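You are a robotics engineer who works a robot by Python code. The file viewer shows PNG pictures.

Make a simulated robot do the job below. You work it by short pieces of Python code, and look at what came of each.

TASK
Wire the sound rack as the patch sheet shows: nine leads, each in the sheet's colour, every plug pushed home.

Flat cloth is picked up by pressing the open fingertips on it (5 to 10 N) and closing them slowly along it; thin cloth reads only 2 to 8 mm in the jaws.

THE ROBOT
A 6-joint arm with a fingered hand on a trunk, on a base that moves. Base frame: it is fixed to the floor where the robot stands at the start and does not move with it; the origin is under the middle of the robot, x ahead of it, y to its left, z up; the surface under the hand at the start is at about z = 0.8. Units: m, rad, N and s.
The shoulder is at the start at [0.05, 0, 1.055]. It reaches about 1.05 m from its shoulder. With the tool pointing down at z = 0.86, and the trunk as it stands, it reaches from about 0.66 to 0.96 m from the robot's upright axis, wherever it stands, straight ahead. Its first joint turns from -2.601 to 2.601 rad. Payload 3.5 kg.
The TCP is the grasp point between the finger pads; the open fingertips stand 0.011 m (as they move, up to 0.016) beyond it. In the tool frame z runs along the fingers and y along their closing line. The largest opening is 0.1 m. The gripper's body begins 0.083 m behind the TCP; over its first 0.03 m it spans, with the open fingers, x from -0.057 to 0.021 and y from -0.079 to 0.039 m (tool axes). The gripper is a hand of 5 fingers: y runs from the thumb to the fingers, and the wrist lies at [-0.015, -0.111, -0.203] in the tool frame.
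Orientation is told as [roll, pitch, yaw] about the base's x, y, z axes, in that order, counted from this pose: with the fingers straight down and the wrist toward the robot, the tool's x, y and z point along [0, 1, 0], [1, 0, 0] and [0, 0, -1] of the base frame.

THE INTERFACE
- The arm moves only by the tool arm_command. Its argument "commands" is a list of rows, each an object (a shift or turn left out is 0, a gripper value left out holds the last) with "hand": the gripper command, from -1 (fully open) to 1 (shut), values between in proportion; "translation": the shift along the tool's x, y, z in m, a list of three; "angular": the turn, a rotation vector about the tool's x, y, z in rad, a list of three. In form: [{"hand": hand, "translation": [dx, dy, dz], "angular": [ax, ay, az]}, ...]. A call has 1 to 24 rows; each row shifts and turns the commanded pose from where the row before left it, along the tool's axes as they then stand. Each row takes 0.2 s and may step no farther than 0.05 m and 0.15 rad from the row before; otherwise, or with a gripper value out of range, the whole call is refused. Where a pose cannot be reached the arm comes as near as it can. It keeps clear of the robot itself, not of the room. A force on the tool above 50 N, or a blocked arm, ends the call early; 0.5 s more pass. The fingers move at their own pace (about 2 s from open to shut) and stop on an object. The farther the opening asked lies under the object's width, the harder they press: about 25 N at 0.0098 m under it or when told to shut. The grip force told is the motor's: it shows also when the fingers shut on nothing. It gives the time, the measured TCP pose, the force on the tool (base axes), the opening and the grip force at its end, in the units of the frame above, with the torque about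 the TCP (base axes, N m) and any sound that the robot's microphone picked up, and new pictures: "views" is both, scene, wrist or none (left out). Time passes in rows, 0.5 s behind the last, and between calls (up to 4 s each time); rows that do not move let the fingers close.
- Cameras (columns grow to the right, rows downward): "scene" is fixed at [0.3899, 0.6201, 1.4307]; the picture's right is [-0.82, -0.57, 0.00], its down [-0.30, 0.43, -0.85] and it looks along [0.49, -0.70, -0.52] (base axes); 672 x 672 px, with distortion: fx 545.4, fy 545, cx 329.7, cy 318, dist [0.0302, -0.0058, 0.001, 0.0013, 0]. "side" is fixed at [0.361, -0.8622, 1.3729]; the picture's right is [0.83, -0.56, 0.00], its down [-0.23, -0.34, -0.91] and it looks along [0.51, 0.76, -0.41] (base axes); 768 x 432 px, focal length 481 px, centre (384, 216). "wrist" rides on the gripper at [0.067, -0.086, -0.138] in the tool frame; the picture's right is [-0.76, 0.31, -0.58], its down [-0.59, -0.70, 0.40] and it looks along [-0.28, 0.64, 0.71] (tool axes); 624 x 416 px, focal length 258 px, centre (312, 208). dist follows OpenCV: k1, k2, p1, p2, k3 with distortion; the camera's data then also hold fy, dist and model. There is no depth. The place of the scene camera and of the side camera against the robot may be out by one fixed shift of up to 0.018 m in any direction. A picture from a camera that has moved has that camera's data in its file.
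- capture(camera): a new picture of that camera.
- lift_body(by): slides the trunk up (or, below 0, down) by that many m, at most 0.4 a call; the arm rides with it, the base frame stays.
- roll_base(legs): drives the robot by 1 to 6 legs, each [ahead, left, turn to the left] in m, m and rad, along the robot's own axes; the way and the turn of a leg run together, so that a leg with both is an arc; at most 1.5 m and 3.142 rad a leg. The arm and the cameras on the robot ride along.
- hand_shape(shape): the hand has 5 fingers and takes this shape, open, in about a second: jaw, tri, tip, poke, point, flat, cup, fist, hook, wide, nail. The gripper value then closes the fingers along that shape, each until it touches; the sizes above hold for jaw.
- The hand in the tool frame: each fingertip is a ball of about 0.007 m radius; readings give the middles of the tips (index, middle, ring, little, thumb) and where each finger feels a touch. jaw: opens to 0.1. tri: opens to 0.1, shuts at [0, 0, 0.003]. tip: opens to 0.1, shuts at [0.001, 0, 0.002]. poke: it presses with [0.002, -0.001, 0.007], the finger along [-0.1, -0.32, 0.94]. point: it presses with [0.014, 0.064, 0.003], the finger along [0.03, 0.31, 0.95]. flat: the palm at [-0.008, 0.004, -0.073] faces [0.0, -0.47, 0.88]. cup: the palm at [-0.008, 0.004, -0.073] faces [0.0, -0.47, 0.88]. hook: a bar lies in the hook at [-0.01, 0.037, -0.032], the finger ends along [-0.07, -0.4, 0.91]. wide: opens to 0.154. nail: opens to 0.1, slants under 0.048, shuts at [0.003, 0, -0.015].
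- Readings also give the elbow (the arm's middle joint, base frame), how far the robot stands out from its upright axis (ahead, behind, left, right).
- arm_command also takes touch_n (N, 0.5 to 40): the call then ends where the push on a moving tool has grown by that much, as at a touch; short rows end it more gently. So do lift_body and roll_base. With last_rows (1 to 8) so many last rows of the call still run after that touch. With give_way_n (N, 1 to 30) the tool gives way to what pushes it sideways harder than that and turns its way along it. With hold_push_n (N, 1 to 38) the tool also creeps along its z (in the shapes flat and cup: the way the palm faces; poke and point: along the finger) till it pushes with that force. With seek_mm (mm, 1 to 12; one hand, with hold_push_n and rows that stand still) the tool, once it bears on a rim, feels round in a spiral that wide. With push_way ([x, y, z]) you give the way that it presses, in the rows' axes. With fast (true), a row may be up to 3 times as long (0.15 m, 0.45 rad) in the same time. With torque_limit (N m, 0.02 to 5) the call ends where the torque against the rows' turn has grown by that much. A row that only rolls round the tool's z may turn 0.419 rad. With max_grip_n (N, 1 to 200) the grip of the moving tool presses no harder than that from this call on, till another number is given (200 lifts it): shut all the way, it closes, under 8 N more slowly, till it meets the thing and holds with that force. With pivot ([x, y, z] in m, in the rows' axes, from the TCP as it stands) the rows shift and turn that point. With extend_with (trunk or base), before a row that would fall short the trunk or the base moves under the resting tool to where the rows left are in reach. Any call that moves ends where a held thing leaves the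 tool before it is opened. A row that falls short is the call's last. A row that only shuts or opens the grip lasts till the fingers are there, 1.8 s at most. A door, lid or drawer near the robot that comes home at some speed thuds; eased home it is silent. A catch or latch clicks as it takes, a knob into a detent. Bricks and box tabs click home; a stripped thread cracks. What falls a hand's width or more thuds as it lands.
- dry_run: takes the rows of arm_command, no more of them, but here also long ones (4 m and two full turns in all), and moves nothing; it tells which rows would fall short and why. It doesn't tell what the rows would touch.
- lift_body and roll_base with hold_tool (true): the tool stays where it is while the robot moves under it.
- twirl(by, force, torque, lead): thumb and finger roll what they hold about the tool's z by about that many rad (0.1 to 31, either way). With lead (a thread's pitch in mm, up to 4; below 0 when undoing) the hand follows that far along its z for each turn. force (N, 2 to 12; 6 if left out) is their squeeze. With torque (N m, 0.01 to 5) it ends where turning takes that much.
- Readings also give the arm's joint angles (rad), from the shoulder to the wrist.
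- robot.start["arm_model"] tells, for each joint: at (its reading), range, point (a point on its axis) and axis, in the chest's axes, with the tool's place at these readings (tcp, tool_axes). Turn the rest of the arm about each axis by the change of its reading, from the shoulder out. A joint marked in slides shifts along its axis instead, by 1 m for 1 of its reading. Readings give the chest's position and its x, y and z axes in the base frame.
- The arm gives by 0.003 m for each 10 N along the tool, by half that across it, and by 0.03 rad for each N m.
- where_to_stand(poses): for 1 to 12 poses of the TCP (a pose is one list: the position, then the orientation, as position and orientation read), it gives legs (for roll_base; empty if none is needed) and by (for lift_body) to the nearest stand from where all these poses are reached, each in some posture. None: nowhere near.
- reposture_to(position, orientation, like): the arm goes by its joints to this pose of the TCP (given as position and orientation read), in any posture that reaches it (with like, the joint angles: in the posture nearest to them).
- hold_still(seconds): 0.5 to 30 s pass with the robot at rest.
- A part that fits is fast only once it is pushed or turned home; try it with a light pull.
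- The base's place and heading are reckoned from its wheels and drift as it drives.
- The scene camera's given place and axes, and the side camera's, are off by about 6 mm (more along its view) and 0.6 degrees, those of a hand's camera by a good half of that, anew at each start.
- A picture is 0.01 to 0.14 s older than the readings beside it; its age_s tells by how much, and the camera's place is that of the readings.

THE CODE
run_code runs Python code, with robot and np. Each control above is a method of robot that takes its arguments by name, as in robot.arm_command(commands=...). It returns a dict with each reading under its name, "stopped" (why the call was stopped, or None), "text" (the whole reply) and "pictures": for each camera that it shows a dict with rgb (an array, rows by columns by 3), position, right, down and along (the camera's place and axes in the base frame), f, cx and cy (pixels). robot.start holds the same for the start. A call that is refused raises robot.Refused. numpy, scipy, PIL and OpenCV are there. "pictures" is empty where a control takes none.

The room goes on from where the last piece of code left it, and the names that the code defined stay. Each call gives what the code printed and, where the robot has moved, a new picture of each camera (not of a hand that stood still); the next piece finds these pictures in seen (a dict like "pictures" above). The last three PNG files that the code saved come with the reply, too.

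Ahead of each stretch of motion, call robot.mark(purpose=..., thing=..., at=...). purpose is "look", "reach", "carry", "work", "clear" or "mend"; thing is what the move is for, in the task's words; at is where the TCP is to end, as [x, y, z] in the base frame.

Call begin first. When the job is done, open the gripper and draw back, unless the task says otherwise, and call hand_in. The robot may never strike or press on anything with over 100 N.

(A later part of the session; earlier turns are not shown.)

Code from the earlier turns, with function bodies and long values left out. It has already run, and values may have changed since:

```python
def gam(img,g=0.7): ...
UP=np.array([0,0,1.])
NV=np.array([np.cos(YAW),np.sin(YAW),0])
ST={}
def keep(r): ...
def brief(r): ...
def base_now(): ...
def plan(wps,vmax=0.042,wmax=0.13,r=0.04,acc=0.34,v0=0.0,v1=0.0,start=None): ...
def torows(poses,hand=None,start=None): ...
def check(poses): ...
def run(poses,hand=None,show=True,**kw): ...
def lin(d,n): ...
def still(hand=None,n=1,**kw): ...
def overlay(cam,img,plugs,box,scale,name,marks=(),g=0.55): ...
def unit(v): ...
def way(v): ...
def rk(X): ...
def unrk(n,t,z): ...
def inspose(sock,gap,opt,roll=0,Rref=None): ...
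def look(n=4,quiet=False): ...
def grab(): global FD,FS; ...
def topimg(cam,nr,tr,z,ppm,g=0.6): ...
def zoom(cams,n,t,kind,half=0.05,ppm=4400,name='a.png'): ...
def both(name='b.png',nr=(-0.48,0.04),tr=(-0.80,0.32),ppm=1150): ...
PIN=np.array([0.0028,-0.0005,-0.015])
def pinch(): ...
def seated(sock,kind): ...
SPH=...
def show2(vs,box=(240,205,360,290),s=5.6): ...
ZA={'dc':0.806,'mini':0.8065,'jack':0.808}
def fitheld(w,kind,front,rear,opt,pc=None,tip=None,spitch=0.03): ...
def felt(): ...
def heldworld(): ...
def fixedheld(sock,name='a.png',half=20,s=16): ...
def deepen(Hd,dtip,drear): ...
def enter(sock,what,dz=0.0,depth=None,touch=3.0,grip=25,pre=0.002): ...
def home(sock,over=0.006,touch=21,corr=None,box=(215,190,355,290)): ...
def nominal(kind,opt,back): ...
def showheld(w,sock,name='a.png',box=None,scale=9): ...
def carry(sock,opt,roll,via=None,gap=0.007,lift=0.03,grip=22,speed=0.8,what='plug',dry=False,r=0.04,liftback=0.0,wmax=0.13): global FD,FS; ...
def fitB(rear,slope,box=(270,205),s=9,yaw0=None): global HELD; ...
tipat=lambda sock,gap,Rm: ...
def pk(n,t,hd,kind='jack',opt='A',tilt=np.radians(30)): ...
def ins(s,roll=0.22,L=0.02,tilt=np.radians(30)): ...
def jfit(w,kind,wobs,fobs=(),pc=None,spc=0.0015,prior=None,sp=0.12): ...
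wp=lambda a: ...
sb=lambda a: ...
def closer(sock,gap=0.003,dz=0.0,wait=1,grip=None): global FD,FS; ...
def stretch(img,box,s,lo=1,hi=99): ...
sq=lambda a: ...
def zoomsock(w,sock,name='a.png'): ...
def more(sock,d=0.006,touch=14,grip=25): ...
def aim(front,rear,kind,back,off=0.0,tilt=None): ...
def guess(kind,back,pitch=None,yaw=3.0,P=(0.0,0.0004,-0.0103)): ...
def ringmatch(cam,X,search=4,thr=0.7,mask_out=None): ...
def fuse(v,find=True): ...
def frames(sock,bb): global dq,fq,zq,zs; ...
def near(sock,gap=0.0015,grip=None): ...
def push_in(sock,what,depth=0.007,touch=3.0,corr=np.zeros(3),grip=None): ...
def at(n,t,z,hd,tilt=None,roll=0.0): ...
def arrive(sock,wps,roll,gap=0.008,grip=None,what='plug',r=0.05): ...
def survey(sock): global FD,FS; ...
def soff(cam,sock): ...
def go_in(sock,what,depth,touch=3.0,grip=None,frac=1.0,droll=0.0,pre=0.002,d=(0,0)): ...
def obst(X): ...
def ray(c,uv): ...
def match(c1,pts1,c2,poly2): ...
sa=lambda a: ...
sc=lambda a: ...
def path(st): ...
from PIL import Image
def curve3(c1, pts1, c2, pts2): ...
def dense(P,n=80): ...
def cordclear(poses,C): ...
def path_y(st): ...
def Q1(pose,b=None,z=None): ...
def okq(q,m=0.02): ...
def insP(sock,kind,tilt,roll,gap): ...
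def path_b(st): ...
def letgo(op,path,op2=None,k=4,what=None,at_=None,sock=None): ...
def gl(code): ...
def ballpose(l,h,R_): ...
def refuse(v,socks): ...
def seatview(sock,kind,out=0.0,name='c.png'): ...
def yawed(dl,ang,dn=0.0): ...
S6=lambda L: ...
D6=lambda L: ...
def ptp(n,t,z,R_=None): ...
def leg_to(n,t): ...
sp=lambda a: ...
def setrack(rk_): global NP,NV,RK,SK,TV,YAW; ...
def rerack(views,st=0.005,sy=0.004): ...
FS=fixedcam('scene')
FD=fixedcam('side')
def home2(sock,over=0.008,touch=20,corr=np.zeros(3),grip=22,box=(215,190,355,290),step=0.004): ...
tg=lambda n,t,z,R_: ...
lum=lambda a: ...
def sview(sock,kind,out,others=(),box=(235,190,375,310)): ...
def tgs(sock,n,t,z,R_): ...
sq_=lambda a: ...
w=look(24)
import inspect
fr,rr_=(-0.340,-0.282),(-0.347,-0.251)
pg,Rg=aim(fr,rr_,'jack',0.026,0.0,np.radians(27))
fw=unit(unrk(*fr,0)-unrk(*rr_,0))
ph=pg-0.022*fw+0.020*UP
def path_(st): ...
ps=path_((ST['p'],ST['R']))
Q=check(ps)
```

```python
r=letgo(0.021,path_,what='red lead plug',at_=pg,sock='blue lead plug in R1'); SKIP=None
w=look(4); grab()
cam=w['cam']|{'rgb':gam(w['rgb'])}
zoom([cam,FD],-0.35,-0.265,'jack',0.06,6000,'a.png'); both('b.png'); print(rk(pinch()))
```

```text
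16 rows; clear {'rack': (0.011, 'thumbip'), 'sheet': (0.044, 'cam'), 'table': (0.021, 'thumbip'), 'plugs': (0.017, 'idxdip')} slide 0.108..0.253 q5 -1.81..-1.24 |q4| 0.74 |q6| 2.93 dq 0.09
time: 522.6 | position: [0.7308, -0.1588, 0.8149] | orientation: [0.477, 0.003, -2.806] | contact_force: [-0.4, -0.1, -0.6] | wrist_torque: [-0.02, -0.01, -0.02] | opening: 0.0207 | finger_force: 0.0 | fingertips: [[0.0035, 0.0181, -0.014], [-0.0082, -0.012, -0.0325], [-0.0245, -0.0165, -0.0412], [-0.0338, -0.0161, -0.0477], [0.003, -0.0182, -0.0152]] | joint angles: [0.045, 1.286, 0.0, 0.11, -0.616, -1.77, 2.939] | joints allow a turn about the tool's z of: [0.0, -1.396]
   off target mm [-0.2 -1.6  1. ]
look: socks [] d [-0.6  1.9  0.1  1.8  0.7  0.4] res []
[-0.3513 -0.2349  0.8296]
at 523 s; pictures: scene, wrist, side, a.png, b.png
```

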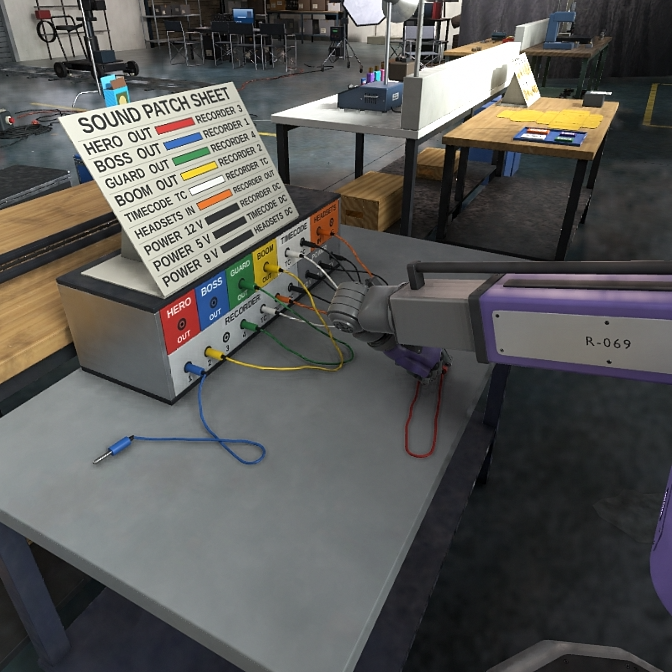

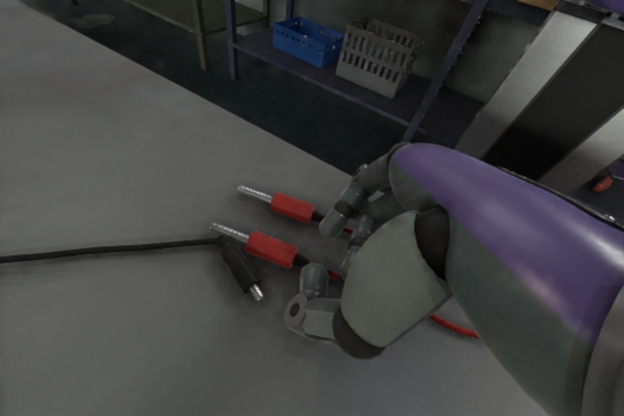

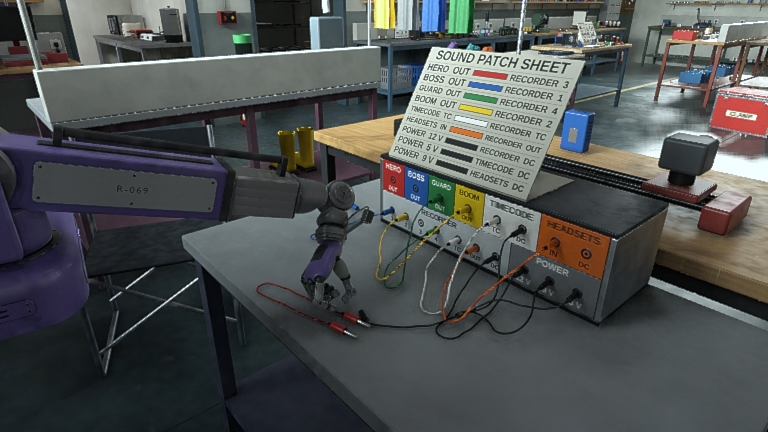

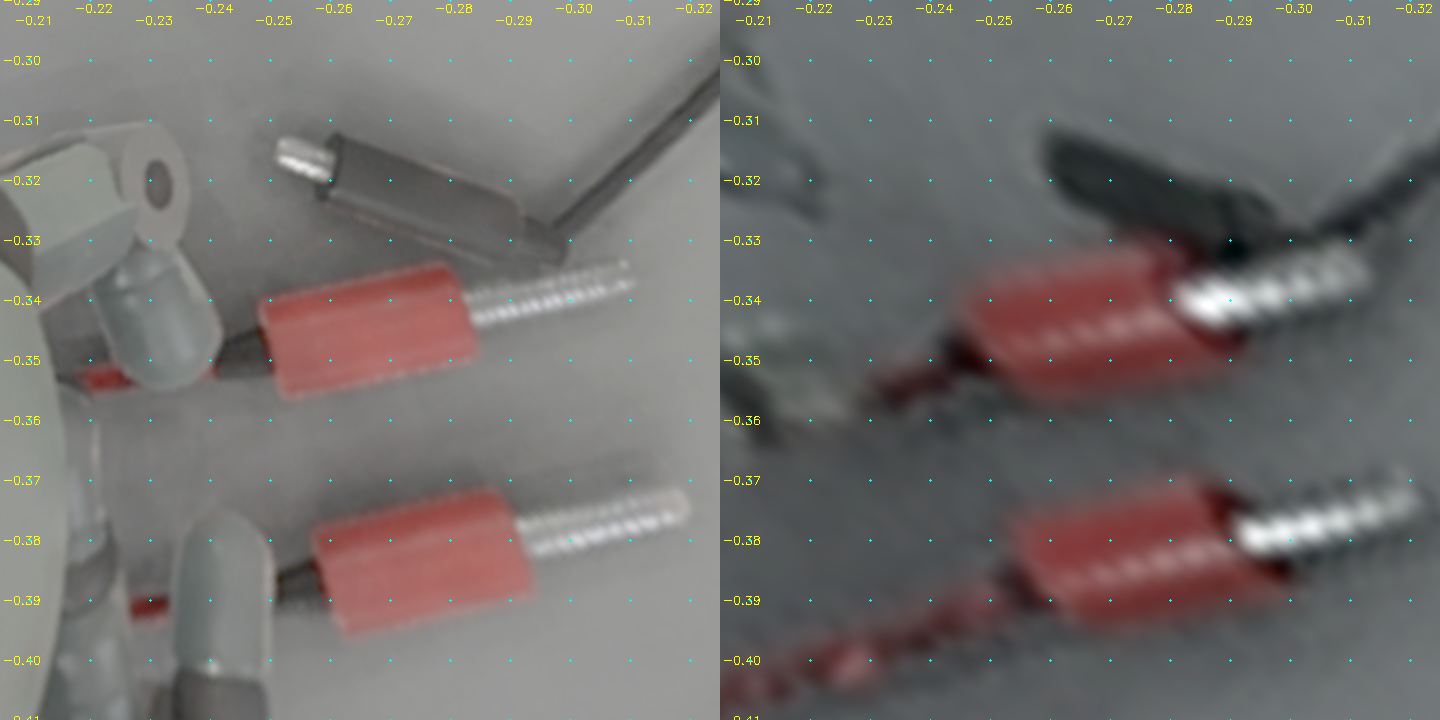

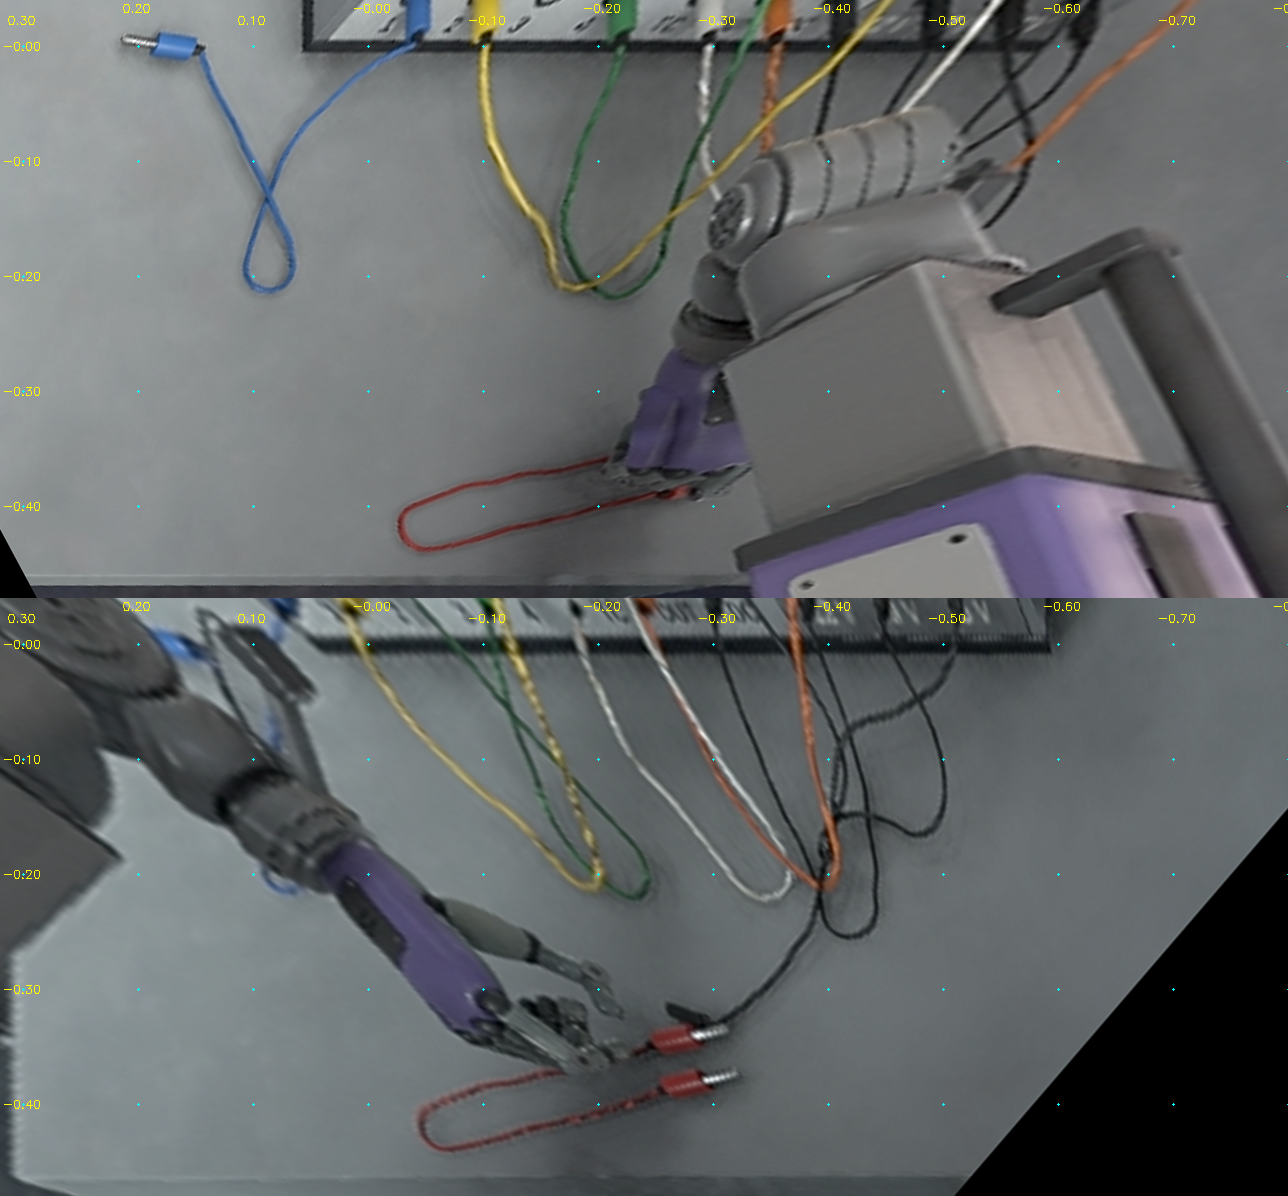

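```python
fr,rr_=(-0.3415,-0.2828),(-0.348,-0.2505)
pg,Rg=aim(fr,rr_,'jack',0.0255,0.8,np.radians(27))
fw=unit(unrk(*fr,0)-unrk(*rr_,0)); lf=np.cross(UP,fw)
pg=pg+0.001*lf
print(Q1((pg,Rg)),rk(pg+Rg@PIN))
pz=pg+0.0012*UP
ps=[(pz-0.019*fw+0.015*UP,Rg),(pz-0.016*fw+0.0105*UP,Rg),(pz-0.014*fw+0.006*UP,Rg),(pz-0.012*fw+0.002*UP,Rg),(pz-0.008*fw,Rg),(pz-0.004*fw,Rg),(pz,Rg),(pz-0.002*UP,Rg)]
robot.mark(purpose="reach",thing="red lead plug",at=[float(x) for x in pg])
r=run(ps,touch_n=3.0)
w=look(4); print(rk(pinch()))
cam=w['cam']|{'rgb':gam(w['rgb'])}; grab()
zoom([cam,FD],-0.35,-0.265,'jack',0.06,6000,'a.png')
```

```text
[ 0.08  1.26  0.    0.13 -0.63 -1.73  2.93] [-0.3456 -0.2571  0.8085]
time: 525.0 | position: [0.7405, -0.1798, 0.7942] | orientation: [0.464, -0.002, -2.815] | contact_force: [-1.2, 0.5, 2.0] | wrist_torque: [-0.03, 0.06, 0.01] | opening: 0.0208 | finger_force: 0.1 | fingertips: [[0.0035, 0.0181, -0.014], [-0.0082, -0.012, -0.0325], [-0.0245, -0.0165, -0.0412], [-0.0338, -0.0161, -0.0477], [0.003, -0.0182, -0.0152]] | touch: [[-0.0016, 0.0144, -0.007], -, -, -, -] | joint angles: [0.084, 1.264, 0.0, 0.129, -0.623, -1.738, 2.923] | joints allow a turn about the tool's z of: [0.0, -1.571] | stopped in row 8: the force on the tool changed by as much as was asked; the commanded pose now lies on the row's line, as far along as the tool got
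   off target mm [ 2.2 -1.5  1.1] rad [ 0.006  0.004 -0.002]
look: socks [] d [ 0.6  1.1 -0.  -0.7 -0.5 -0.2] res []
[-0.3429 -0.2579  0.8088]
at 525 s; pictures: scene, wrist, side, a.png
```

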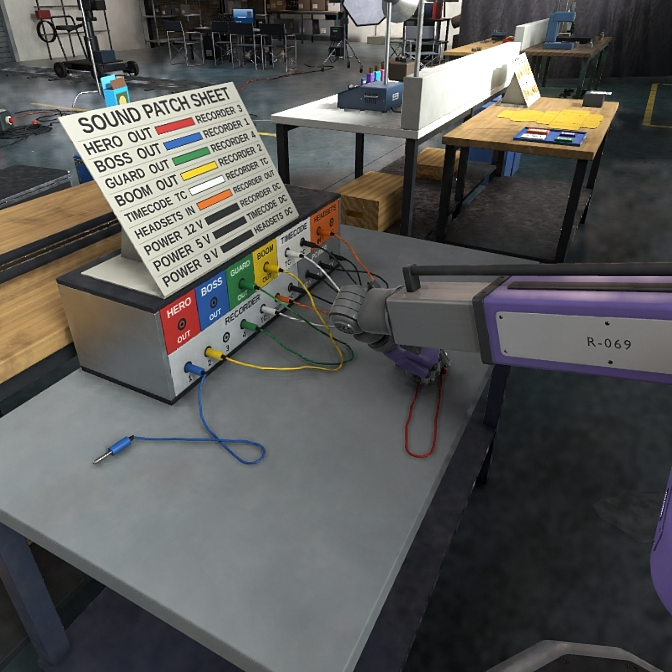

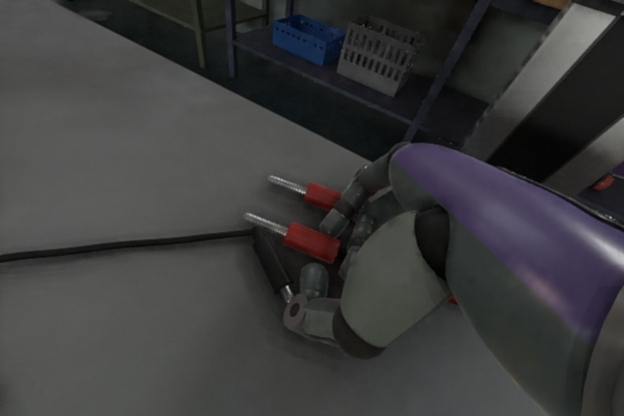

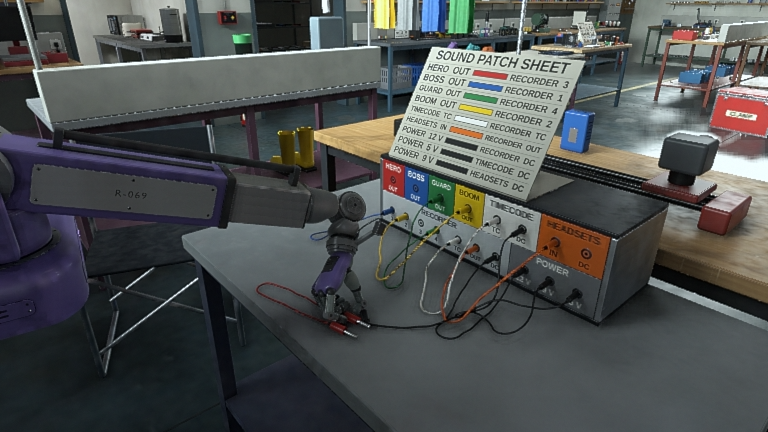

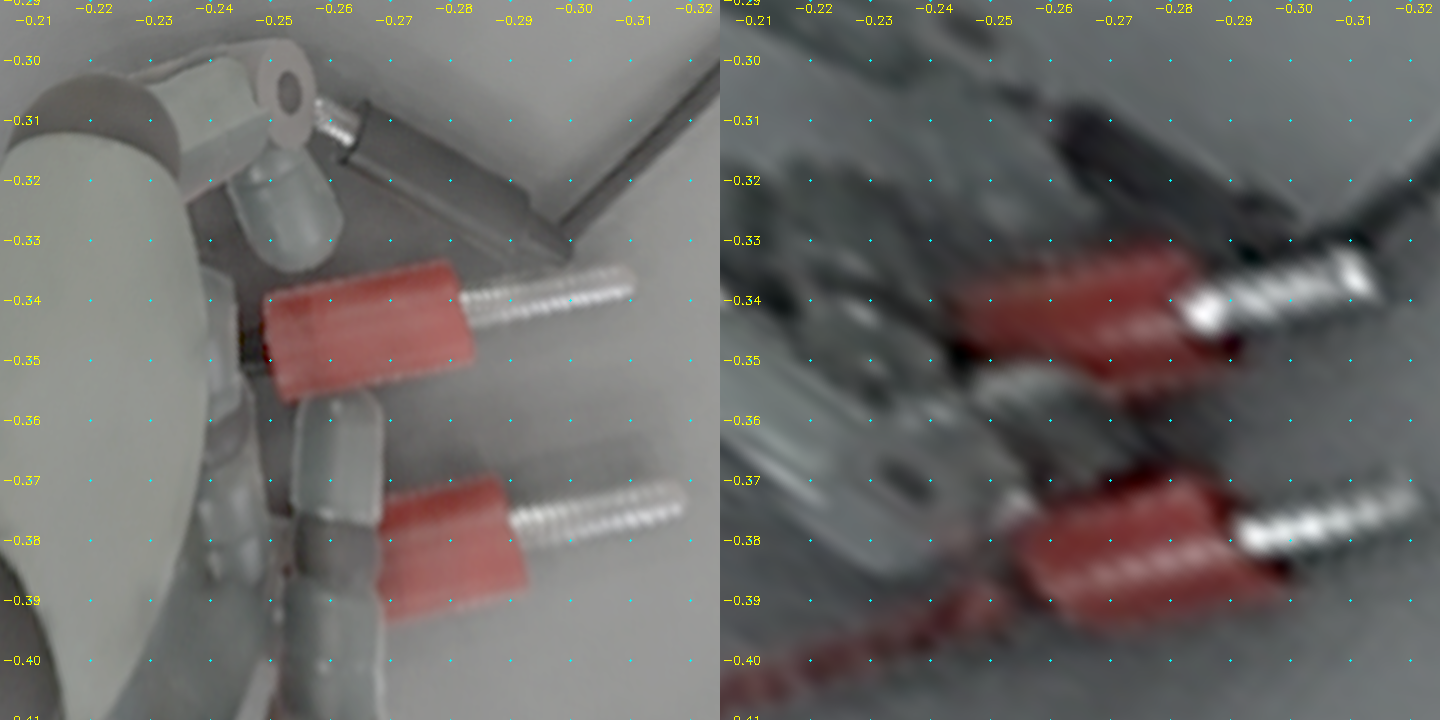

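```python
w0=w
rows=torows([(ST['p']-0.0025*lf,ST['R'])],1.0)+[{'hand':1.0},{'hand':1.0}]
r=keep(robot.arm_command(commands=rows,max_grip_n=5,hold_push_n=3,push_way=way(-UP))); brief(r)
w1=look(3,True); print(rk(pinch()))
HELD=guess('jack',0.025,None,0.0,P=(0.0028,0,-0.014))
show2((w0,w1),(230,195,370,290),5)
```

```text
time: 526.2 | position: [0.7389, -0.1803, 0.7952] | orientation: [0.464, 0.0, -2.815] | contact_force: [0.4, -0.4, 0.4] | mean force: [0.23, -0.05, 0.21] | wrist_torque: [0.01, 0.01, -0.01] | opening: 0.011 | finger_force: 3.0 | fingertips: [[0.0036, 0.0118, -0.0149], [-0.008, -0.0134, -0.0365], [-0.0229, -0.0168, -0.0457], [-0.0327, -0.0168, -0.0535], [0.0032, -0.0141, -0.0154]] | touch: [[0.0025, 0.0074, -0.0146], -, -, -, [0.0016, -0.0077, -0.0159]] | joint angles: [0.087, 1.262, 0.0, 0.127, -0.623, -1.735, 2.923] | joints allow a turn about the tool's z of: [0.0, -1.571]
[-0.3452 -0.2587  0.8097]
at 526 s; pictures: scene, wrist, side, a.png
```

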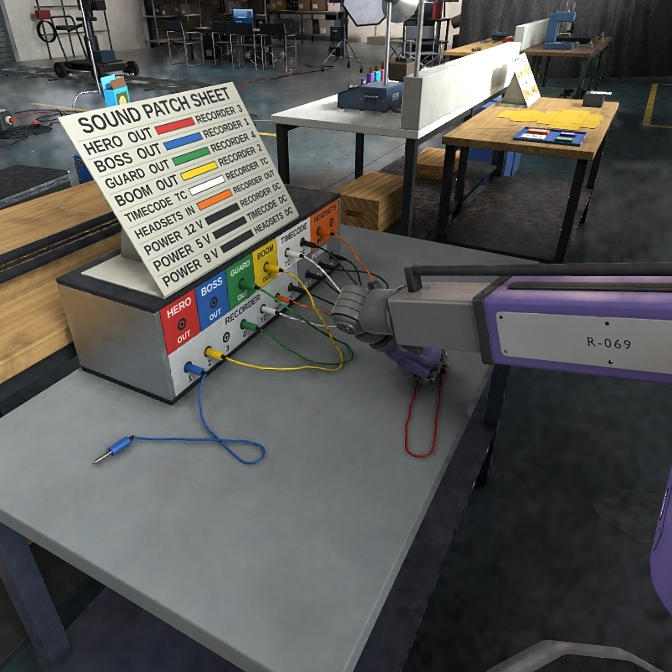

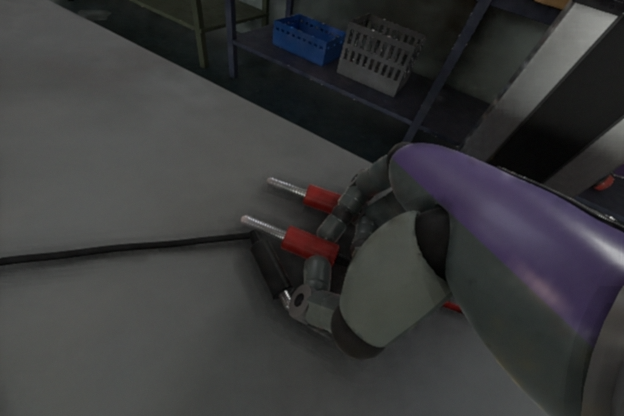

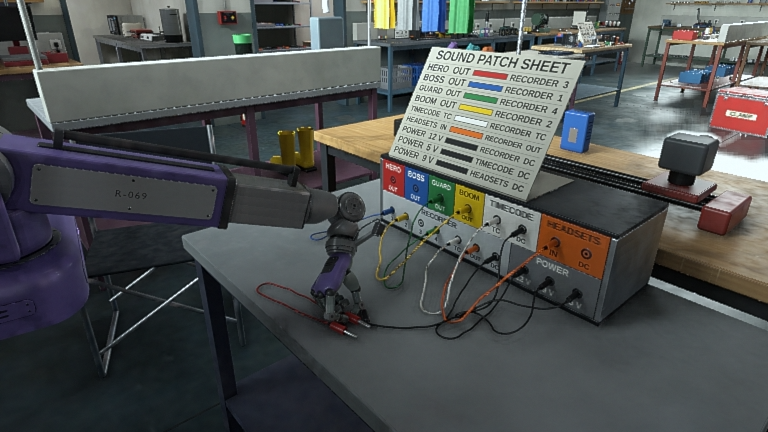

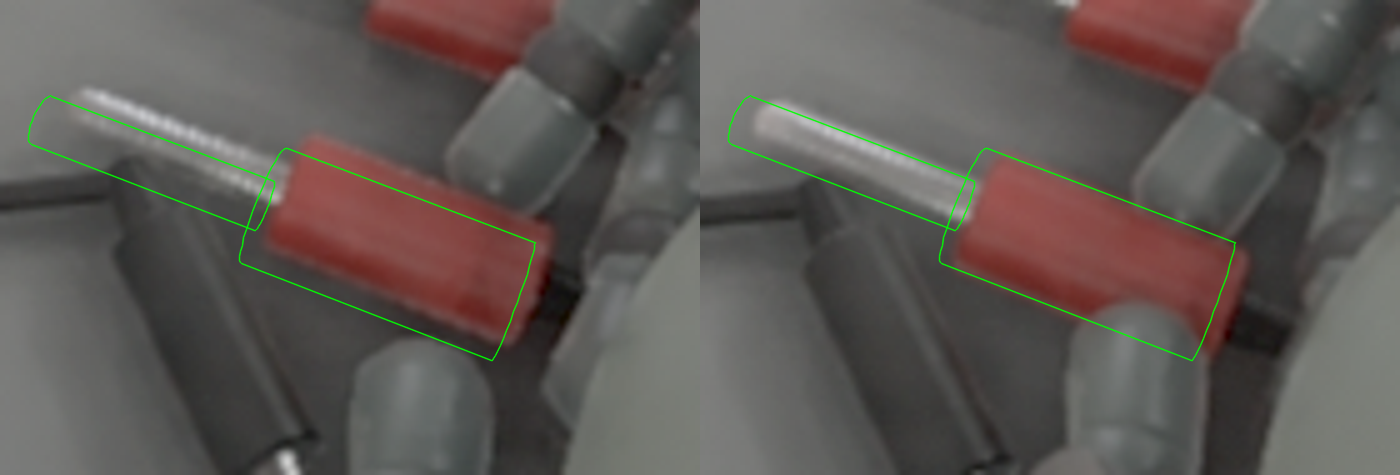

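```python
HELD=guess('jack',0.0232,None,0.5,P=(0.0028,0.0003,-0.014))
show2((w0,w1),(230,195,370,290),5)
def allclear(p,R_,top=4):
    out=[]
    for c,rr,nm in SPH:
        for k,dv in obst(p+R_@np.array(c)).items(): out.append((round(float(dv-rr)*1000,1),k,nm))
    return sorted(out)[:top]
for back in (0.0232,0.0265):
  for pitch in (24,27,31):
    for roll in (0.1,0.15,0.2,0.25):
        H_=HELD; HELD=guess('jack',back,pitch,0.5,P=(0.0028,0.0003,-0.014))
        pp,Rp=inspose('R3',-0.0295,'A',roll); print(back,pitch,roll,allclear(pp,Rp),Q1((pp,Rp))); HELD=H_
```

```text
0.0232 24 0.1 [(-0.3, 'plugs', 'thumbip'), (-0.2, 'rack', 'cam'), (2.7, 'sheet', 'cam'), (7.2, 'plugs', 'idxpip')] [-0.12  1.39  0.    0.24 -0.63 -1.09  1.93]
0.0232 24 0.15 [(1.5, 'plugs', 'thumbip'), (1.6, 'rack', 'cam'), (3.8, 'sheet', 'cam'), (4.6, 'plugs', 'idxpip')] [-0.11  1.4   0.    0.24 -0.57 -1.08  1.91]
0.0232 24 0.2 [(2.0, 'plugs', 'idxpip'), (3.5, 'plugs', 'thumbip'), (3.6, 'rack', 'cam'), (5.2, 'sheet', 'cam')] [-0.1   1.41  0.    0.24 -0.51 -1.07  1.88]
0.0232 24 0.25 [(-0.6, 'plugs', 'idxpip'), (5.4, 'plugs', 'midp'), (5.5, 'plugs', 'thumbip'), (5.6, 'rack', 'cam')] [-0.09  1.41  0.    0.24 -0.45 -1.07  1.86]
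0.0232 27 0.1 [(-0.5, 'plugs', 'thumbip'), (6.7, 'plugs', 'idxpip'), (7.1, 'rack', 'cam'), (7.9, 'plugs', 'midp')] [-0.12  1.38  0.    0.23 -0.65 -1.04  1.98]
0.0232 27 0.15 [(1.3, 'plugs', 'thumbip'), (4.2, 'plugs', 'idxpip'), (6.9, 'plugs', 'midp'), (8.5, 'rack', 'cam')] [-0.11  1.39  0.    0.23 -0.59 -1.03  1.95]
0.0232 27 0.2 [(1.6, 'plugs', 'idxpip'), (3.3, 'plugs', 'thumbip'), (6.1, 'plugs', 'midp'), (9.2, 'plugs', 'idxdip')] [-0.1   1.4   0.    0.23 -0.53 -1.03  1.93]
0.0232 27 0.25 [(-1.0, 'plugs', 'idxpip'), (5.3, 'plugs', 'thumbip'), (5.4, 'plugs', 'midp'), (9.0, 'plugs', 'idxdip')] [-0.09  1.4   0.    0.23 -0.47 -1.02  1.9 ]
0.0232 31 0.1 [(-0.8, 'plugs', 'thumbip'), (6.0, 'plugs', 'idxpip'), (7.5, 'plugs', 'midp'), (10.2, 'plugs', 'idxdip')] [-0.13  1.37  0.    0.22 -0.68 -0.98  2.05]
0.0232 31 0.15 [(1.0, 'plugs', 'thumbip'), (3.5, 'plugs', 'idxpip'), (6.7, 'plugs', 'midp'), (9.6, 'plugs', 'idxdip')] [-0.11  1.38  0.    0.22 -0.62 -0.97  2.02]
0.0232 31 0.2 [(0.9, 'plugs', 'idxpip'), (2.9, 'plugs', 'thumbip'), (6.0, 'plugs', 'midp'), (9.3, 'plugs', 'idxdip')] [-0.1   1.38  0.    0.22 -0.56 -0.97  1.99]
0.0232 31 0.25 [(-1.7, 'plugs', 'idxpip'), (5.0, 'plugs', 'thumbip'), (5.6, 'plugs', 'midp'), (9.1, 'plugs', 'idxdip')] [-0.09  1.39  0.    0.22 -0.5  -0.96  1.97]
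0.0265 24 0.1 [(-0.3, 'plugs', 'thumbip'), (2.9, 'rack', 'cam'), (6.0, 'sheet', 'cam'), (7.2, 'plugs', 'idxpip')] [-0.12  1.39  0.    0.24 -0.63 -1.09  1.93]
0.0265 24 0.15 [(1.5, 'plugs', 'thumbip'), (4.4, 'rack', 'cam'), (4.6, 'plugs', 'idxpip'), (6.9, 'sheet', 'cam')] [-0.11  1.4   0.    0.23 -0.57 -1.08  1.91]
0.0265 24 0.2 [(2.0, 'plugs', 'idxpip'), (3.5, 'plugs', 'thumbip'), (6.2, 'rack', 'cam'), (6.3, 'plugs', 'midp')] [-0.1   1.4   0.    0.23 -0.51 -1.07  1.88]
0.0265 24 0.25 [(-0.6, 'plugs', 'idxpip'), (5.5, 'plugs', 'midp'), (5.5, 'plugs', 'thumbip'), (8.0, 'rack', 'cam')] [-0.08  1.41  0.    0.23 -0.45 -1.07  1.86]
0.0265 27 0.1 [(-0.5, 'plugs', 'thumbip'), (6.7, 'plugs', 'idxpip'), (8.1, 'plugs', 'midp'), (10.2, 'plugs', 'idxdip')] [-0.12  1.38  0.    0.23 -0.65 -1.04  1.98]
0.0265 27 0.15 [(1.3, 'plugs', 'thumbip'), (4.2, 'plugs', 'idxpip'), (7.1, 'plugs', 'midp'), (9.7, 'plugs', 'idxdip')] [-0.11  1.39  0.    0.23 -0.59 -1.03  1.95]
0.0265 27 0.2 [(1.6, 'plugs', 'idxpip'), (3.3, 'plugs', 'thumbip'), (6.3, 'plugs', 'midp'), (9.2, 'plugs', 'idxdip')] [-0.1   1.4   0.    0.23 -0.53 -1.03  1.93]
0.0265 27 0.25 [(-1.0, 'plugs', 'idxpip'), (5.3, 'plugs', 'thumbip'), (5.6, 'plugs', 'midp'), (9.0, 'plugs', 'idxdip')] [-0.09  1.4   0.    0.23 -0.47 -1.02  1.9 ]
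0.0265 31 0.1 [(-0.8, 'plugs', 'thumbip'), (6.0, 'plugs', 'idxpip'), (7.8, 'plugs', 'midp'), (10.2, 'plugs', 'idxdip')] [-0.13  1.37  0.    0.22 -0.69 -0.98  2.05]
0.0265 31 0.15 [(1.0, 'plugs', 'thumbip'), (3.5, 'plugs', 'idxpip'), (7.0, 'plugs', 'midp'), (9.6, 'plugs', 'idxdip')] [-0.11  1.38  0.    0.22 -0.62 -0.97  2.02]
0.0265 31 0.2 [(0.9, 'plugs', 'idxpip'), (2.9, 'plugs', 'thumbip'), (6.3, 'plugs', 'midp'), (9.3, 'plugs', 'idxdip')] [-0.1   1.38  0.    0.22 -0.56 -0.96  1.99]
0.0265 31 0.25 [(-1.7, 'plugs', 'idxpip'), (5.0, 'plugs', 'thumbip'), (5.9, 'plugs', 'midp'), (9.1, 'plugs', 'idxdip')] [-0.09  1.39  0.    0.22 -0.5  -0.96  1.97]
at 526 s; pictures: a.png
```

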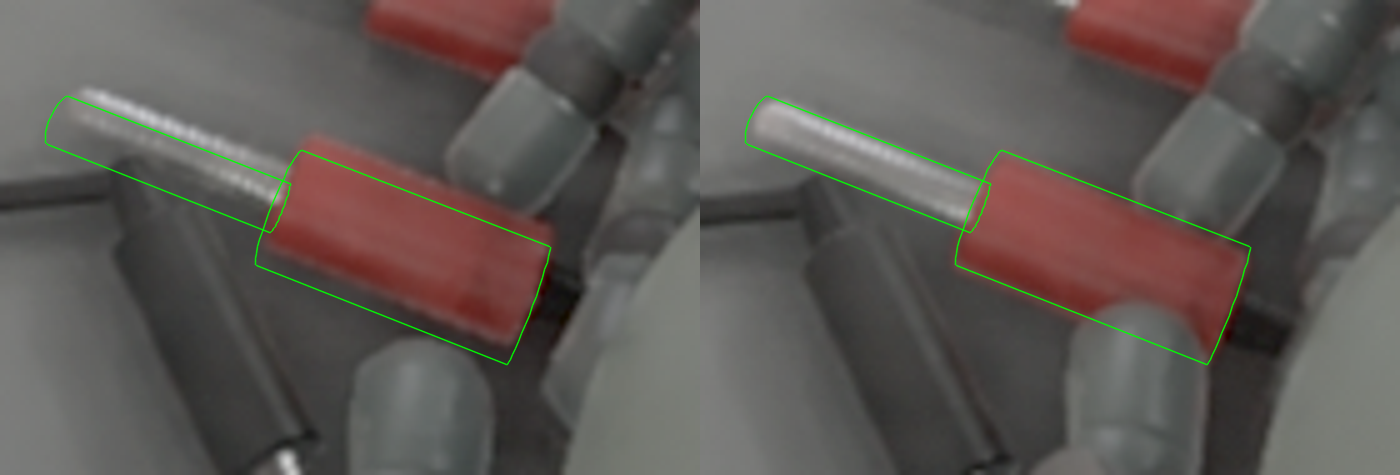

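```python
r=still(1.0,2,max_grip_n=12,hold_push_n=4,push_way=way(-UP))
w1=look(3,True); print(rk(pinch())); show2((w0,w1),(230,195,370,290),5)
grab()
Image.fromarray(np.hstack([np.array(Image.fromarray(gam(FS['rgb'],0.8)).crop((190,250,370,390)).resize((900,700),Image.BICUBIC)),np.array(Image.fromarray(gam(FD['rgb'],0.8)).crop((360,185,500,325)).resize((700,700),Image.BICUBIC))])).save('b.png')
```

```text
time: 527.4 | position: [0.7389, -0.1799, 0.7947] | orientation: [0.468, 0.0, -2.815] | contact_force: [-0.3, 0.0, 3.5] | mean force: [0.07, -0.48, 2.61] | wrist_torque: [0.04, -0.02, -0.03] | opening: 0.0091 | finger_force: 11.7 | fingertips: [[0.0039, 0.0111, -0.0148], [-0.0078, -0.0151, -0.0482], [-0.0223, -0.0183, -0.0545], [-0.0317, -0.0165, -0.0608], [0.003, -0.0126, -0.0159]] | touch: [[0.0027, 0.0067, -0.0133], -, -, -, [0.0029, -0.0081, -0.0143]] | joint angles: [0.086, 1.26, 0.0, 0.127, -0.623, -1.735, 2.923] | joints allow a turn about the tool's z of: [0.0, -1.571]
[-0.3451 -0.2583  0.8089]
at 527 s; pictures: scene, wrist, side, a.png, b.png
```

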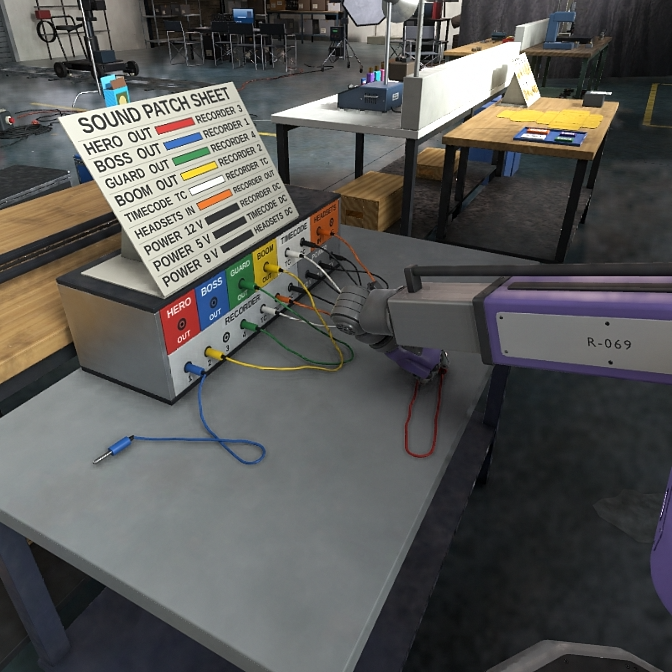

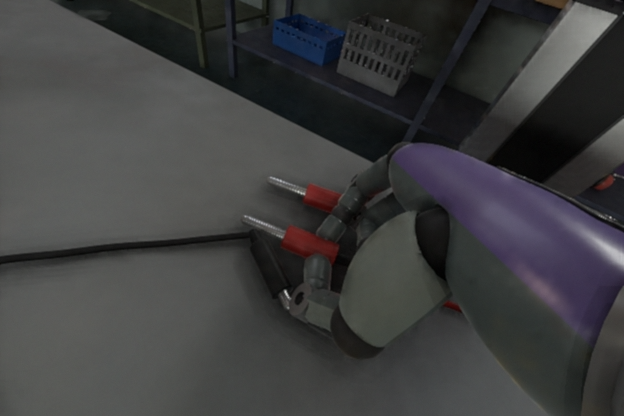

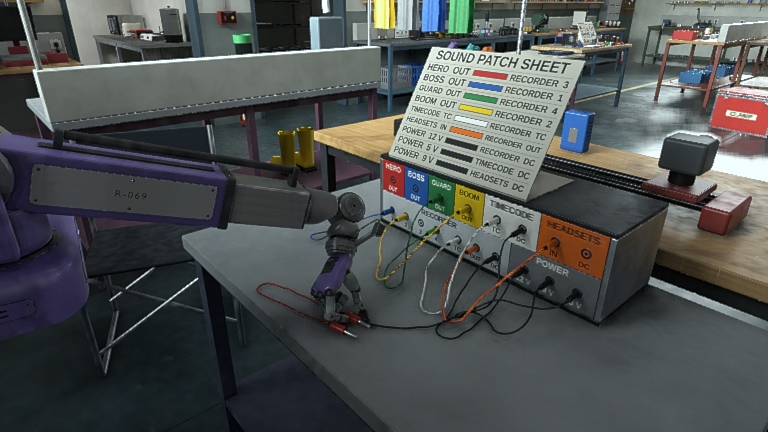

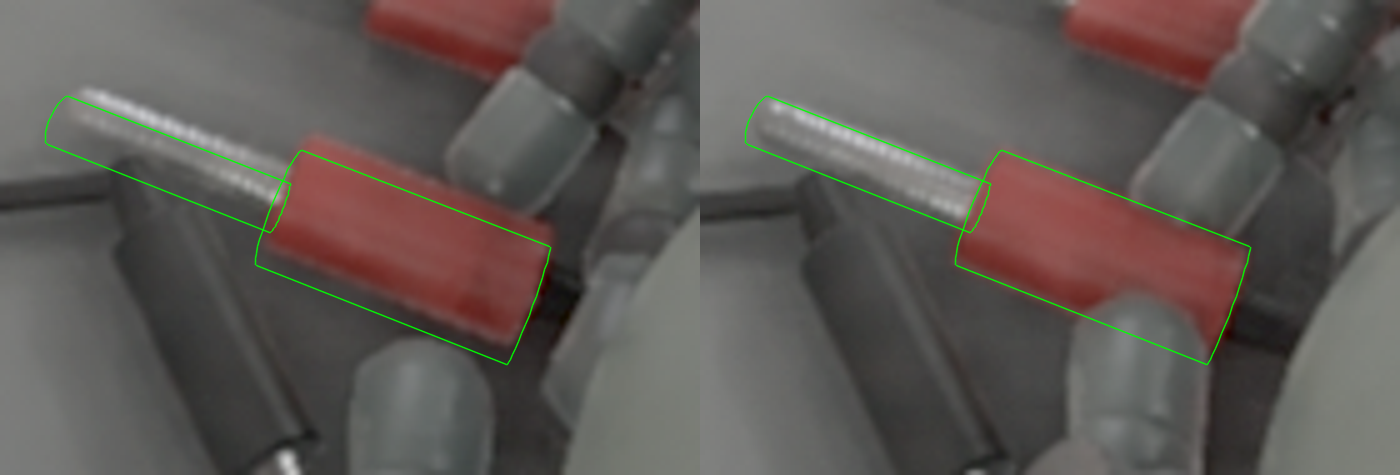

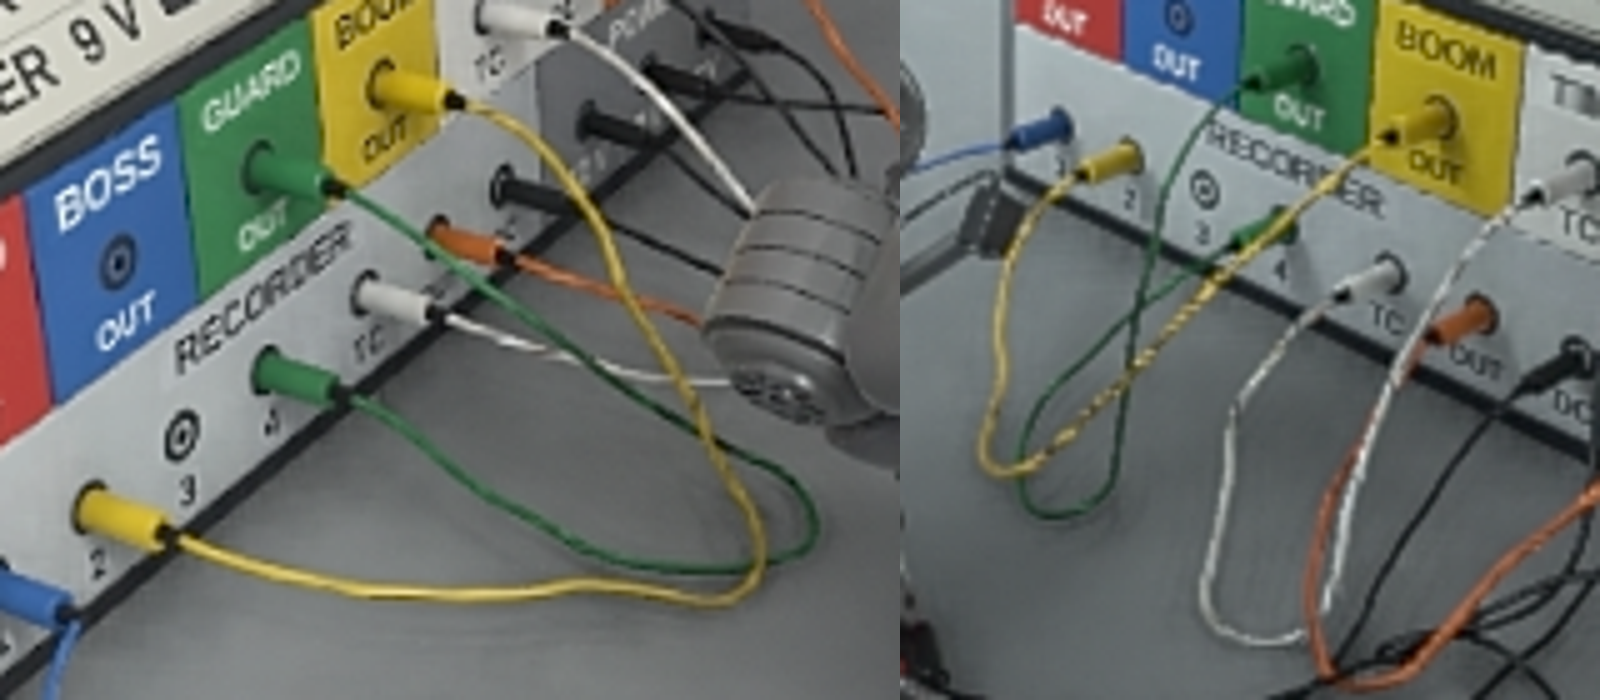

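```python
sS=lambda P:[(190+x/5-0.4,250+y/5-0.4) for x,y in P]; sD=lambda P:[(360+(x-900)/5-0.4,185+y/5-0.4) for x,y in P]
YU=dense(curve3(FS,sS([(470,105),(540,150),(600,230),(640,320),(700,410),(750,510),(760,570)]),FD,sD([(1380,140),(1300,205),(1200,300),(1120,390),(1060,440),(1020,468)])))
YL=dense(curve3(FS,sS([(180,542),(260,572),(350,592),(480,597),(600,585),(720,600)]),FD,sD([(1080,178),(1030,215),(1003,290),(1000,380),(986,440),(1000,470)])))
GU=dense(curve3(FS,sS([(340,190),(440,260),(540,330),(650,400),(760,460),(815,520)]),FD,sD([(1245,85),(1190,140),(1160,220),(1135,330),(1118,440),(1105,500)])))
for c in (YU,YL,GU): print(np.array([rk(x) for x in c[::13]]).round(3).tolist())
CC=np.vstack([YU,YL,GU])
def plugclear(ps,C):
    best=(9,)
    for i,(p,R_) in enumerate(ps):
        for s in np.linspace(0,0.06,7):
            d=np.linalg.norm(C-(p+R_@(HELD['tip']-s*HELD['ax'])),axis=1).min()
            if d<best[0]: best=(round(d,4),s,i)
    return best
wps=[(ST['p']+0.028*UP,ST['R'],0.22),at(-0.30,-0.215,0.868,-52,27,0.04),at(-0.215,-0.125,0.875,-12,27,0.13)]
pp,Rp=inspose('R3',0.008,'A',0.17)
ps=plan(wps+[(pp-0.02*NV,Rp,0.8),(pp,Rp,0.35)],r=0.05); Q=check(ps); print(cordclear(ps,CC),plugclear(ps,CC)); print(np.array([rk(p+R_@PIN) for p,R_ in ps]).round(3))
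```

```text
[[-0.042, -0.257, 0.941], [-0.075, -0.255, 0.929], [-0.107, -0.246, 0.906], [-0.132, -0.234, 0.878], [-0.162, -0.226, 0.85], [-0.193, -0.21, 0.822], [-0.205, -0.197, 0.805]]
[[-0.04, -0.055, 0.85], [-0.066, -0.059, 0.846], [-0.09, -0.07, 0.839], [-0.116, -0.09, 0.83], [-0.144, -0.117, 0.823], [-0.17, -0.146, 0.816], [-0.196, -0.175, 0.8]]
[[-0.038, -0.171, 0.941], [-0.073, -0.173, 0.924], [-0.102, -0.184, 0.901], [-0.13, -0.2, 0.874], [-0.159, -0.22, 0.847], [-0.186, -0.239, 0.821], [-0.205, -0.242, 0.801]]
20 rows; clear {'rack': (0.045, 'cam'), 'sheet': (0.048, 'cam'), 'table': (0.009, 'thumbip'), 'plugs': (0.012, 'thumbip')} slide 0.061..0.192 q5 -1.77..-1.01 |q4| 0.72 |q6| 2.92 dq 0.10
(np.float64(0.0115), 'thumbip', 19) (np.float64(0.0341), np.float64(0.06), 16)
[[-0.345 -0.258  0.817]
 [-0.345 -0.258  0.826]
 [-0.342 -0.255  0.834]
 [-0.338 -0.252  0.839]
 [-0.334 -0.248  0.843]
 [-0.325 -0.239  0.851]
 [-0.312 -0.226  0.859]
 [-0.297 -0.211  0.865]
 [-0.283 -0.197  0.868]
 [-0.269 -0.181  0.871]
 [-0.253 -0.165  0.872]
 [-0.237 -0.15   0.873]
 [-0.22  -0.137  0.873]
 [-0.196 -0.126  0.871]
 [-0.164 -0.119  0.867]
 [-0.132 -0.115  0.861]
 [-0.103 -0.112  0.856]
 [-0.086 -0.11   0.854]
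 [-0.071 -0.109  0.853]
 [-0.061 -0.109  0.853]]
at 527 s; pictures: none, as the robot has not moved
```

```python
out=arrive('R3',wps,0.17,what='red lead plug to RECORDER 3')
print(type(out)); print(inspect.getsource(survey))
```

```text
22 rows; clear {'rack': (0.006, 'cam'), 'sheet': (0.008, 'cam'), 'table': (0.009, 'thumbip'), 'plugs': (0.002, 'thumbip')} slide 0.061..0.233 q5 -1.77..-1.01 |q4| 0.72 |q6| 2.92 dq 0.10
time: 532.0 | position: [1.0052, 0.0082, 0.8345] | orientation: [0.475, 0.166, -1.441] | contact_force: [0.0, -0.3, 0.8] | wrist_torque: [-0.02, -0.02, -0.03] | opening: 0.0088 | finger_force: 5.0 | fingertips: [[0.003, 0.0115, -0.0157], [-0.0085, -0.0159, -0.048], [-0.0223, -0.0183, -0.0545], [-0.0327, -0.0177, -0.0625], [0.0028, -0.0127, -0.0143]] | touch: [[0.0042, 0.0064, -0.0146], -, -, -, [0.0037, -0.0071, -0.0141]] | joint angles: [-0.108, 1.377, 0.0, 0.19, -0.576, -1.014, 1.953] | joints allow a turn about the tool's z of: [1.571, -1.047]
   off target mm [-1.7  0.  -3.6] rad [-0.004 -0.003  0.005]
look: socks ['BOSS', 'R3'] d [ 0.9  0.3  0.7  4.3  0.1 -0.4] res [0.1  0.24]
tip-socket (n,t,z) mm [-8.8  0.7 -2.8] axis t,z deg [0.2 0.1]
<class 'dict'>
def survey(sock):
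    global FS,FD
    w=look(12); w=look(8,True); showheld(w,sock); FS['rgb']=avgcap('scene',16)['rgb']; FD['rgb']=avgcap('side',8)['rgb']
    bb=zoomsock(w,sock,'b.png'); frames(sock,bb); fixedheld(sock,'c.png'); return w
at 532 s; pictures: scene, wrist, side, a.png, b.png, c.png
```

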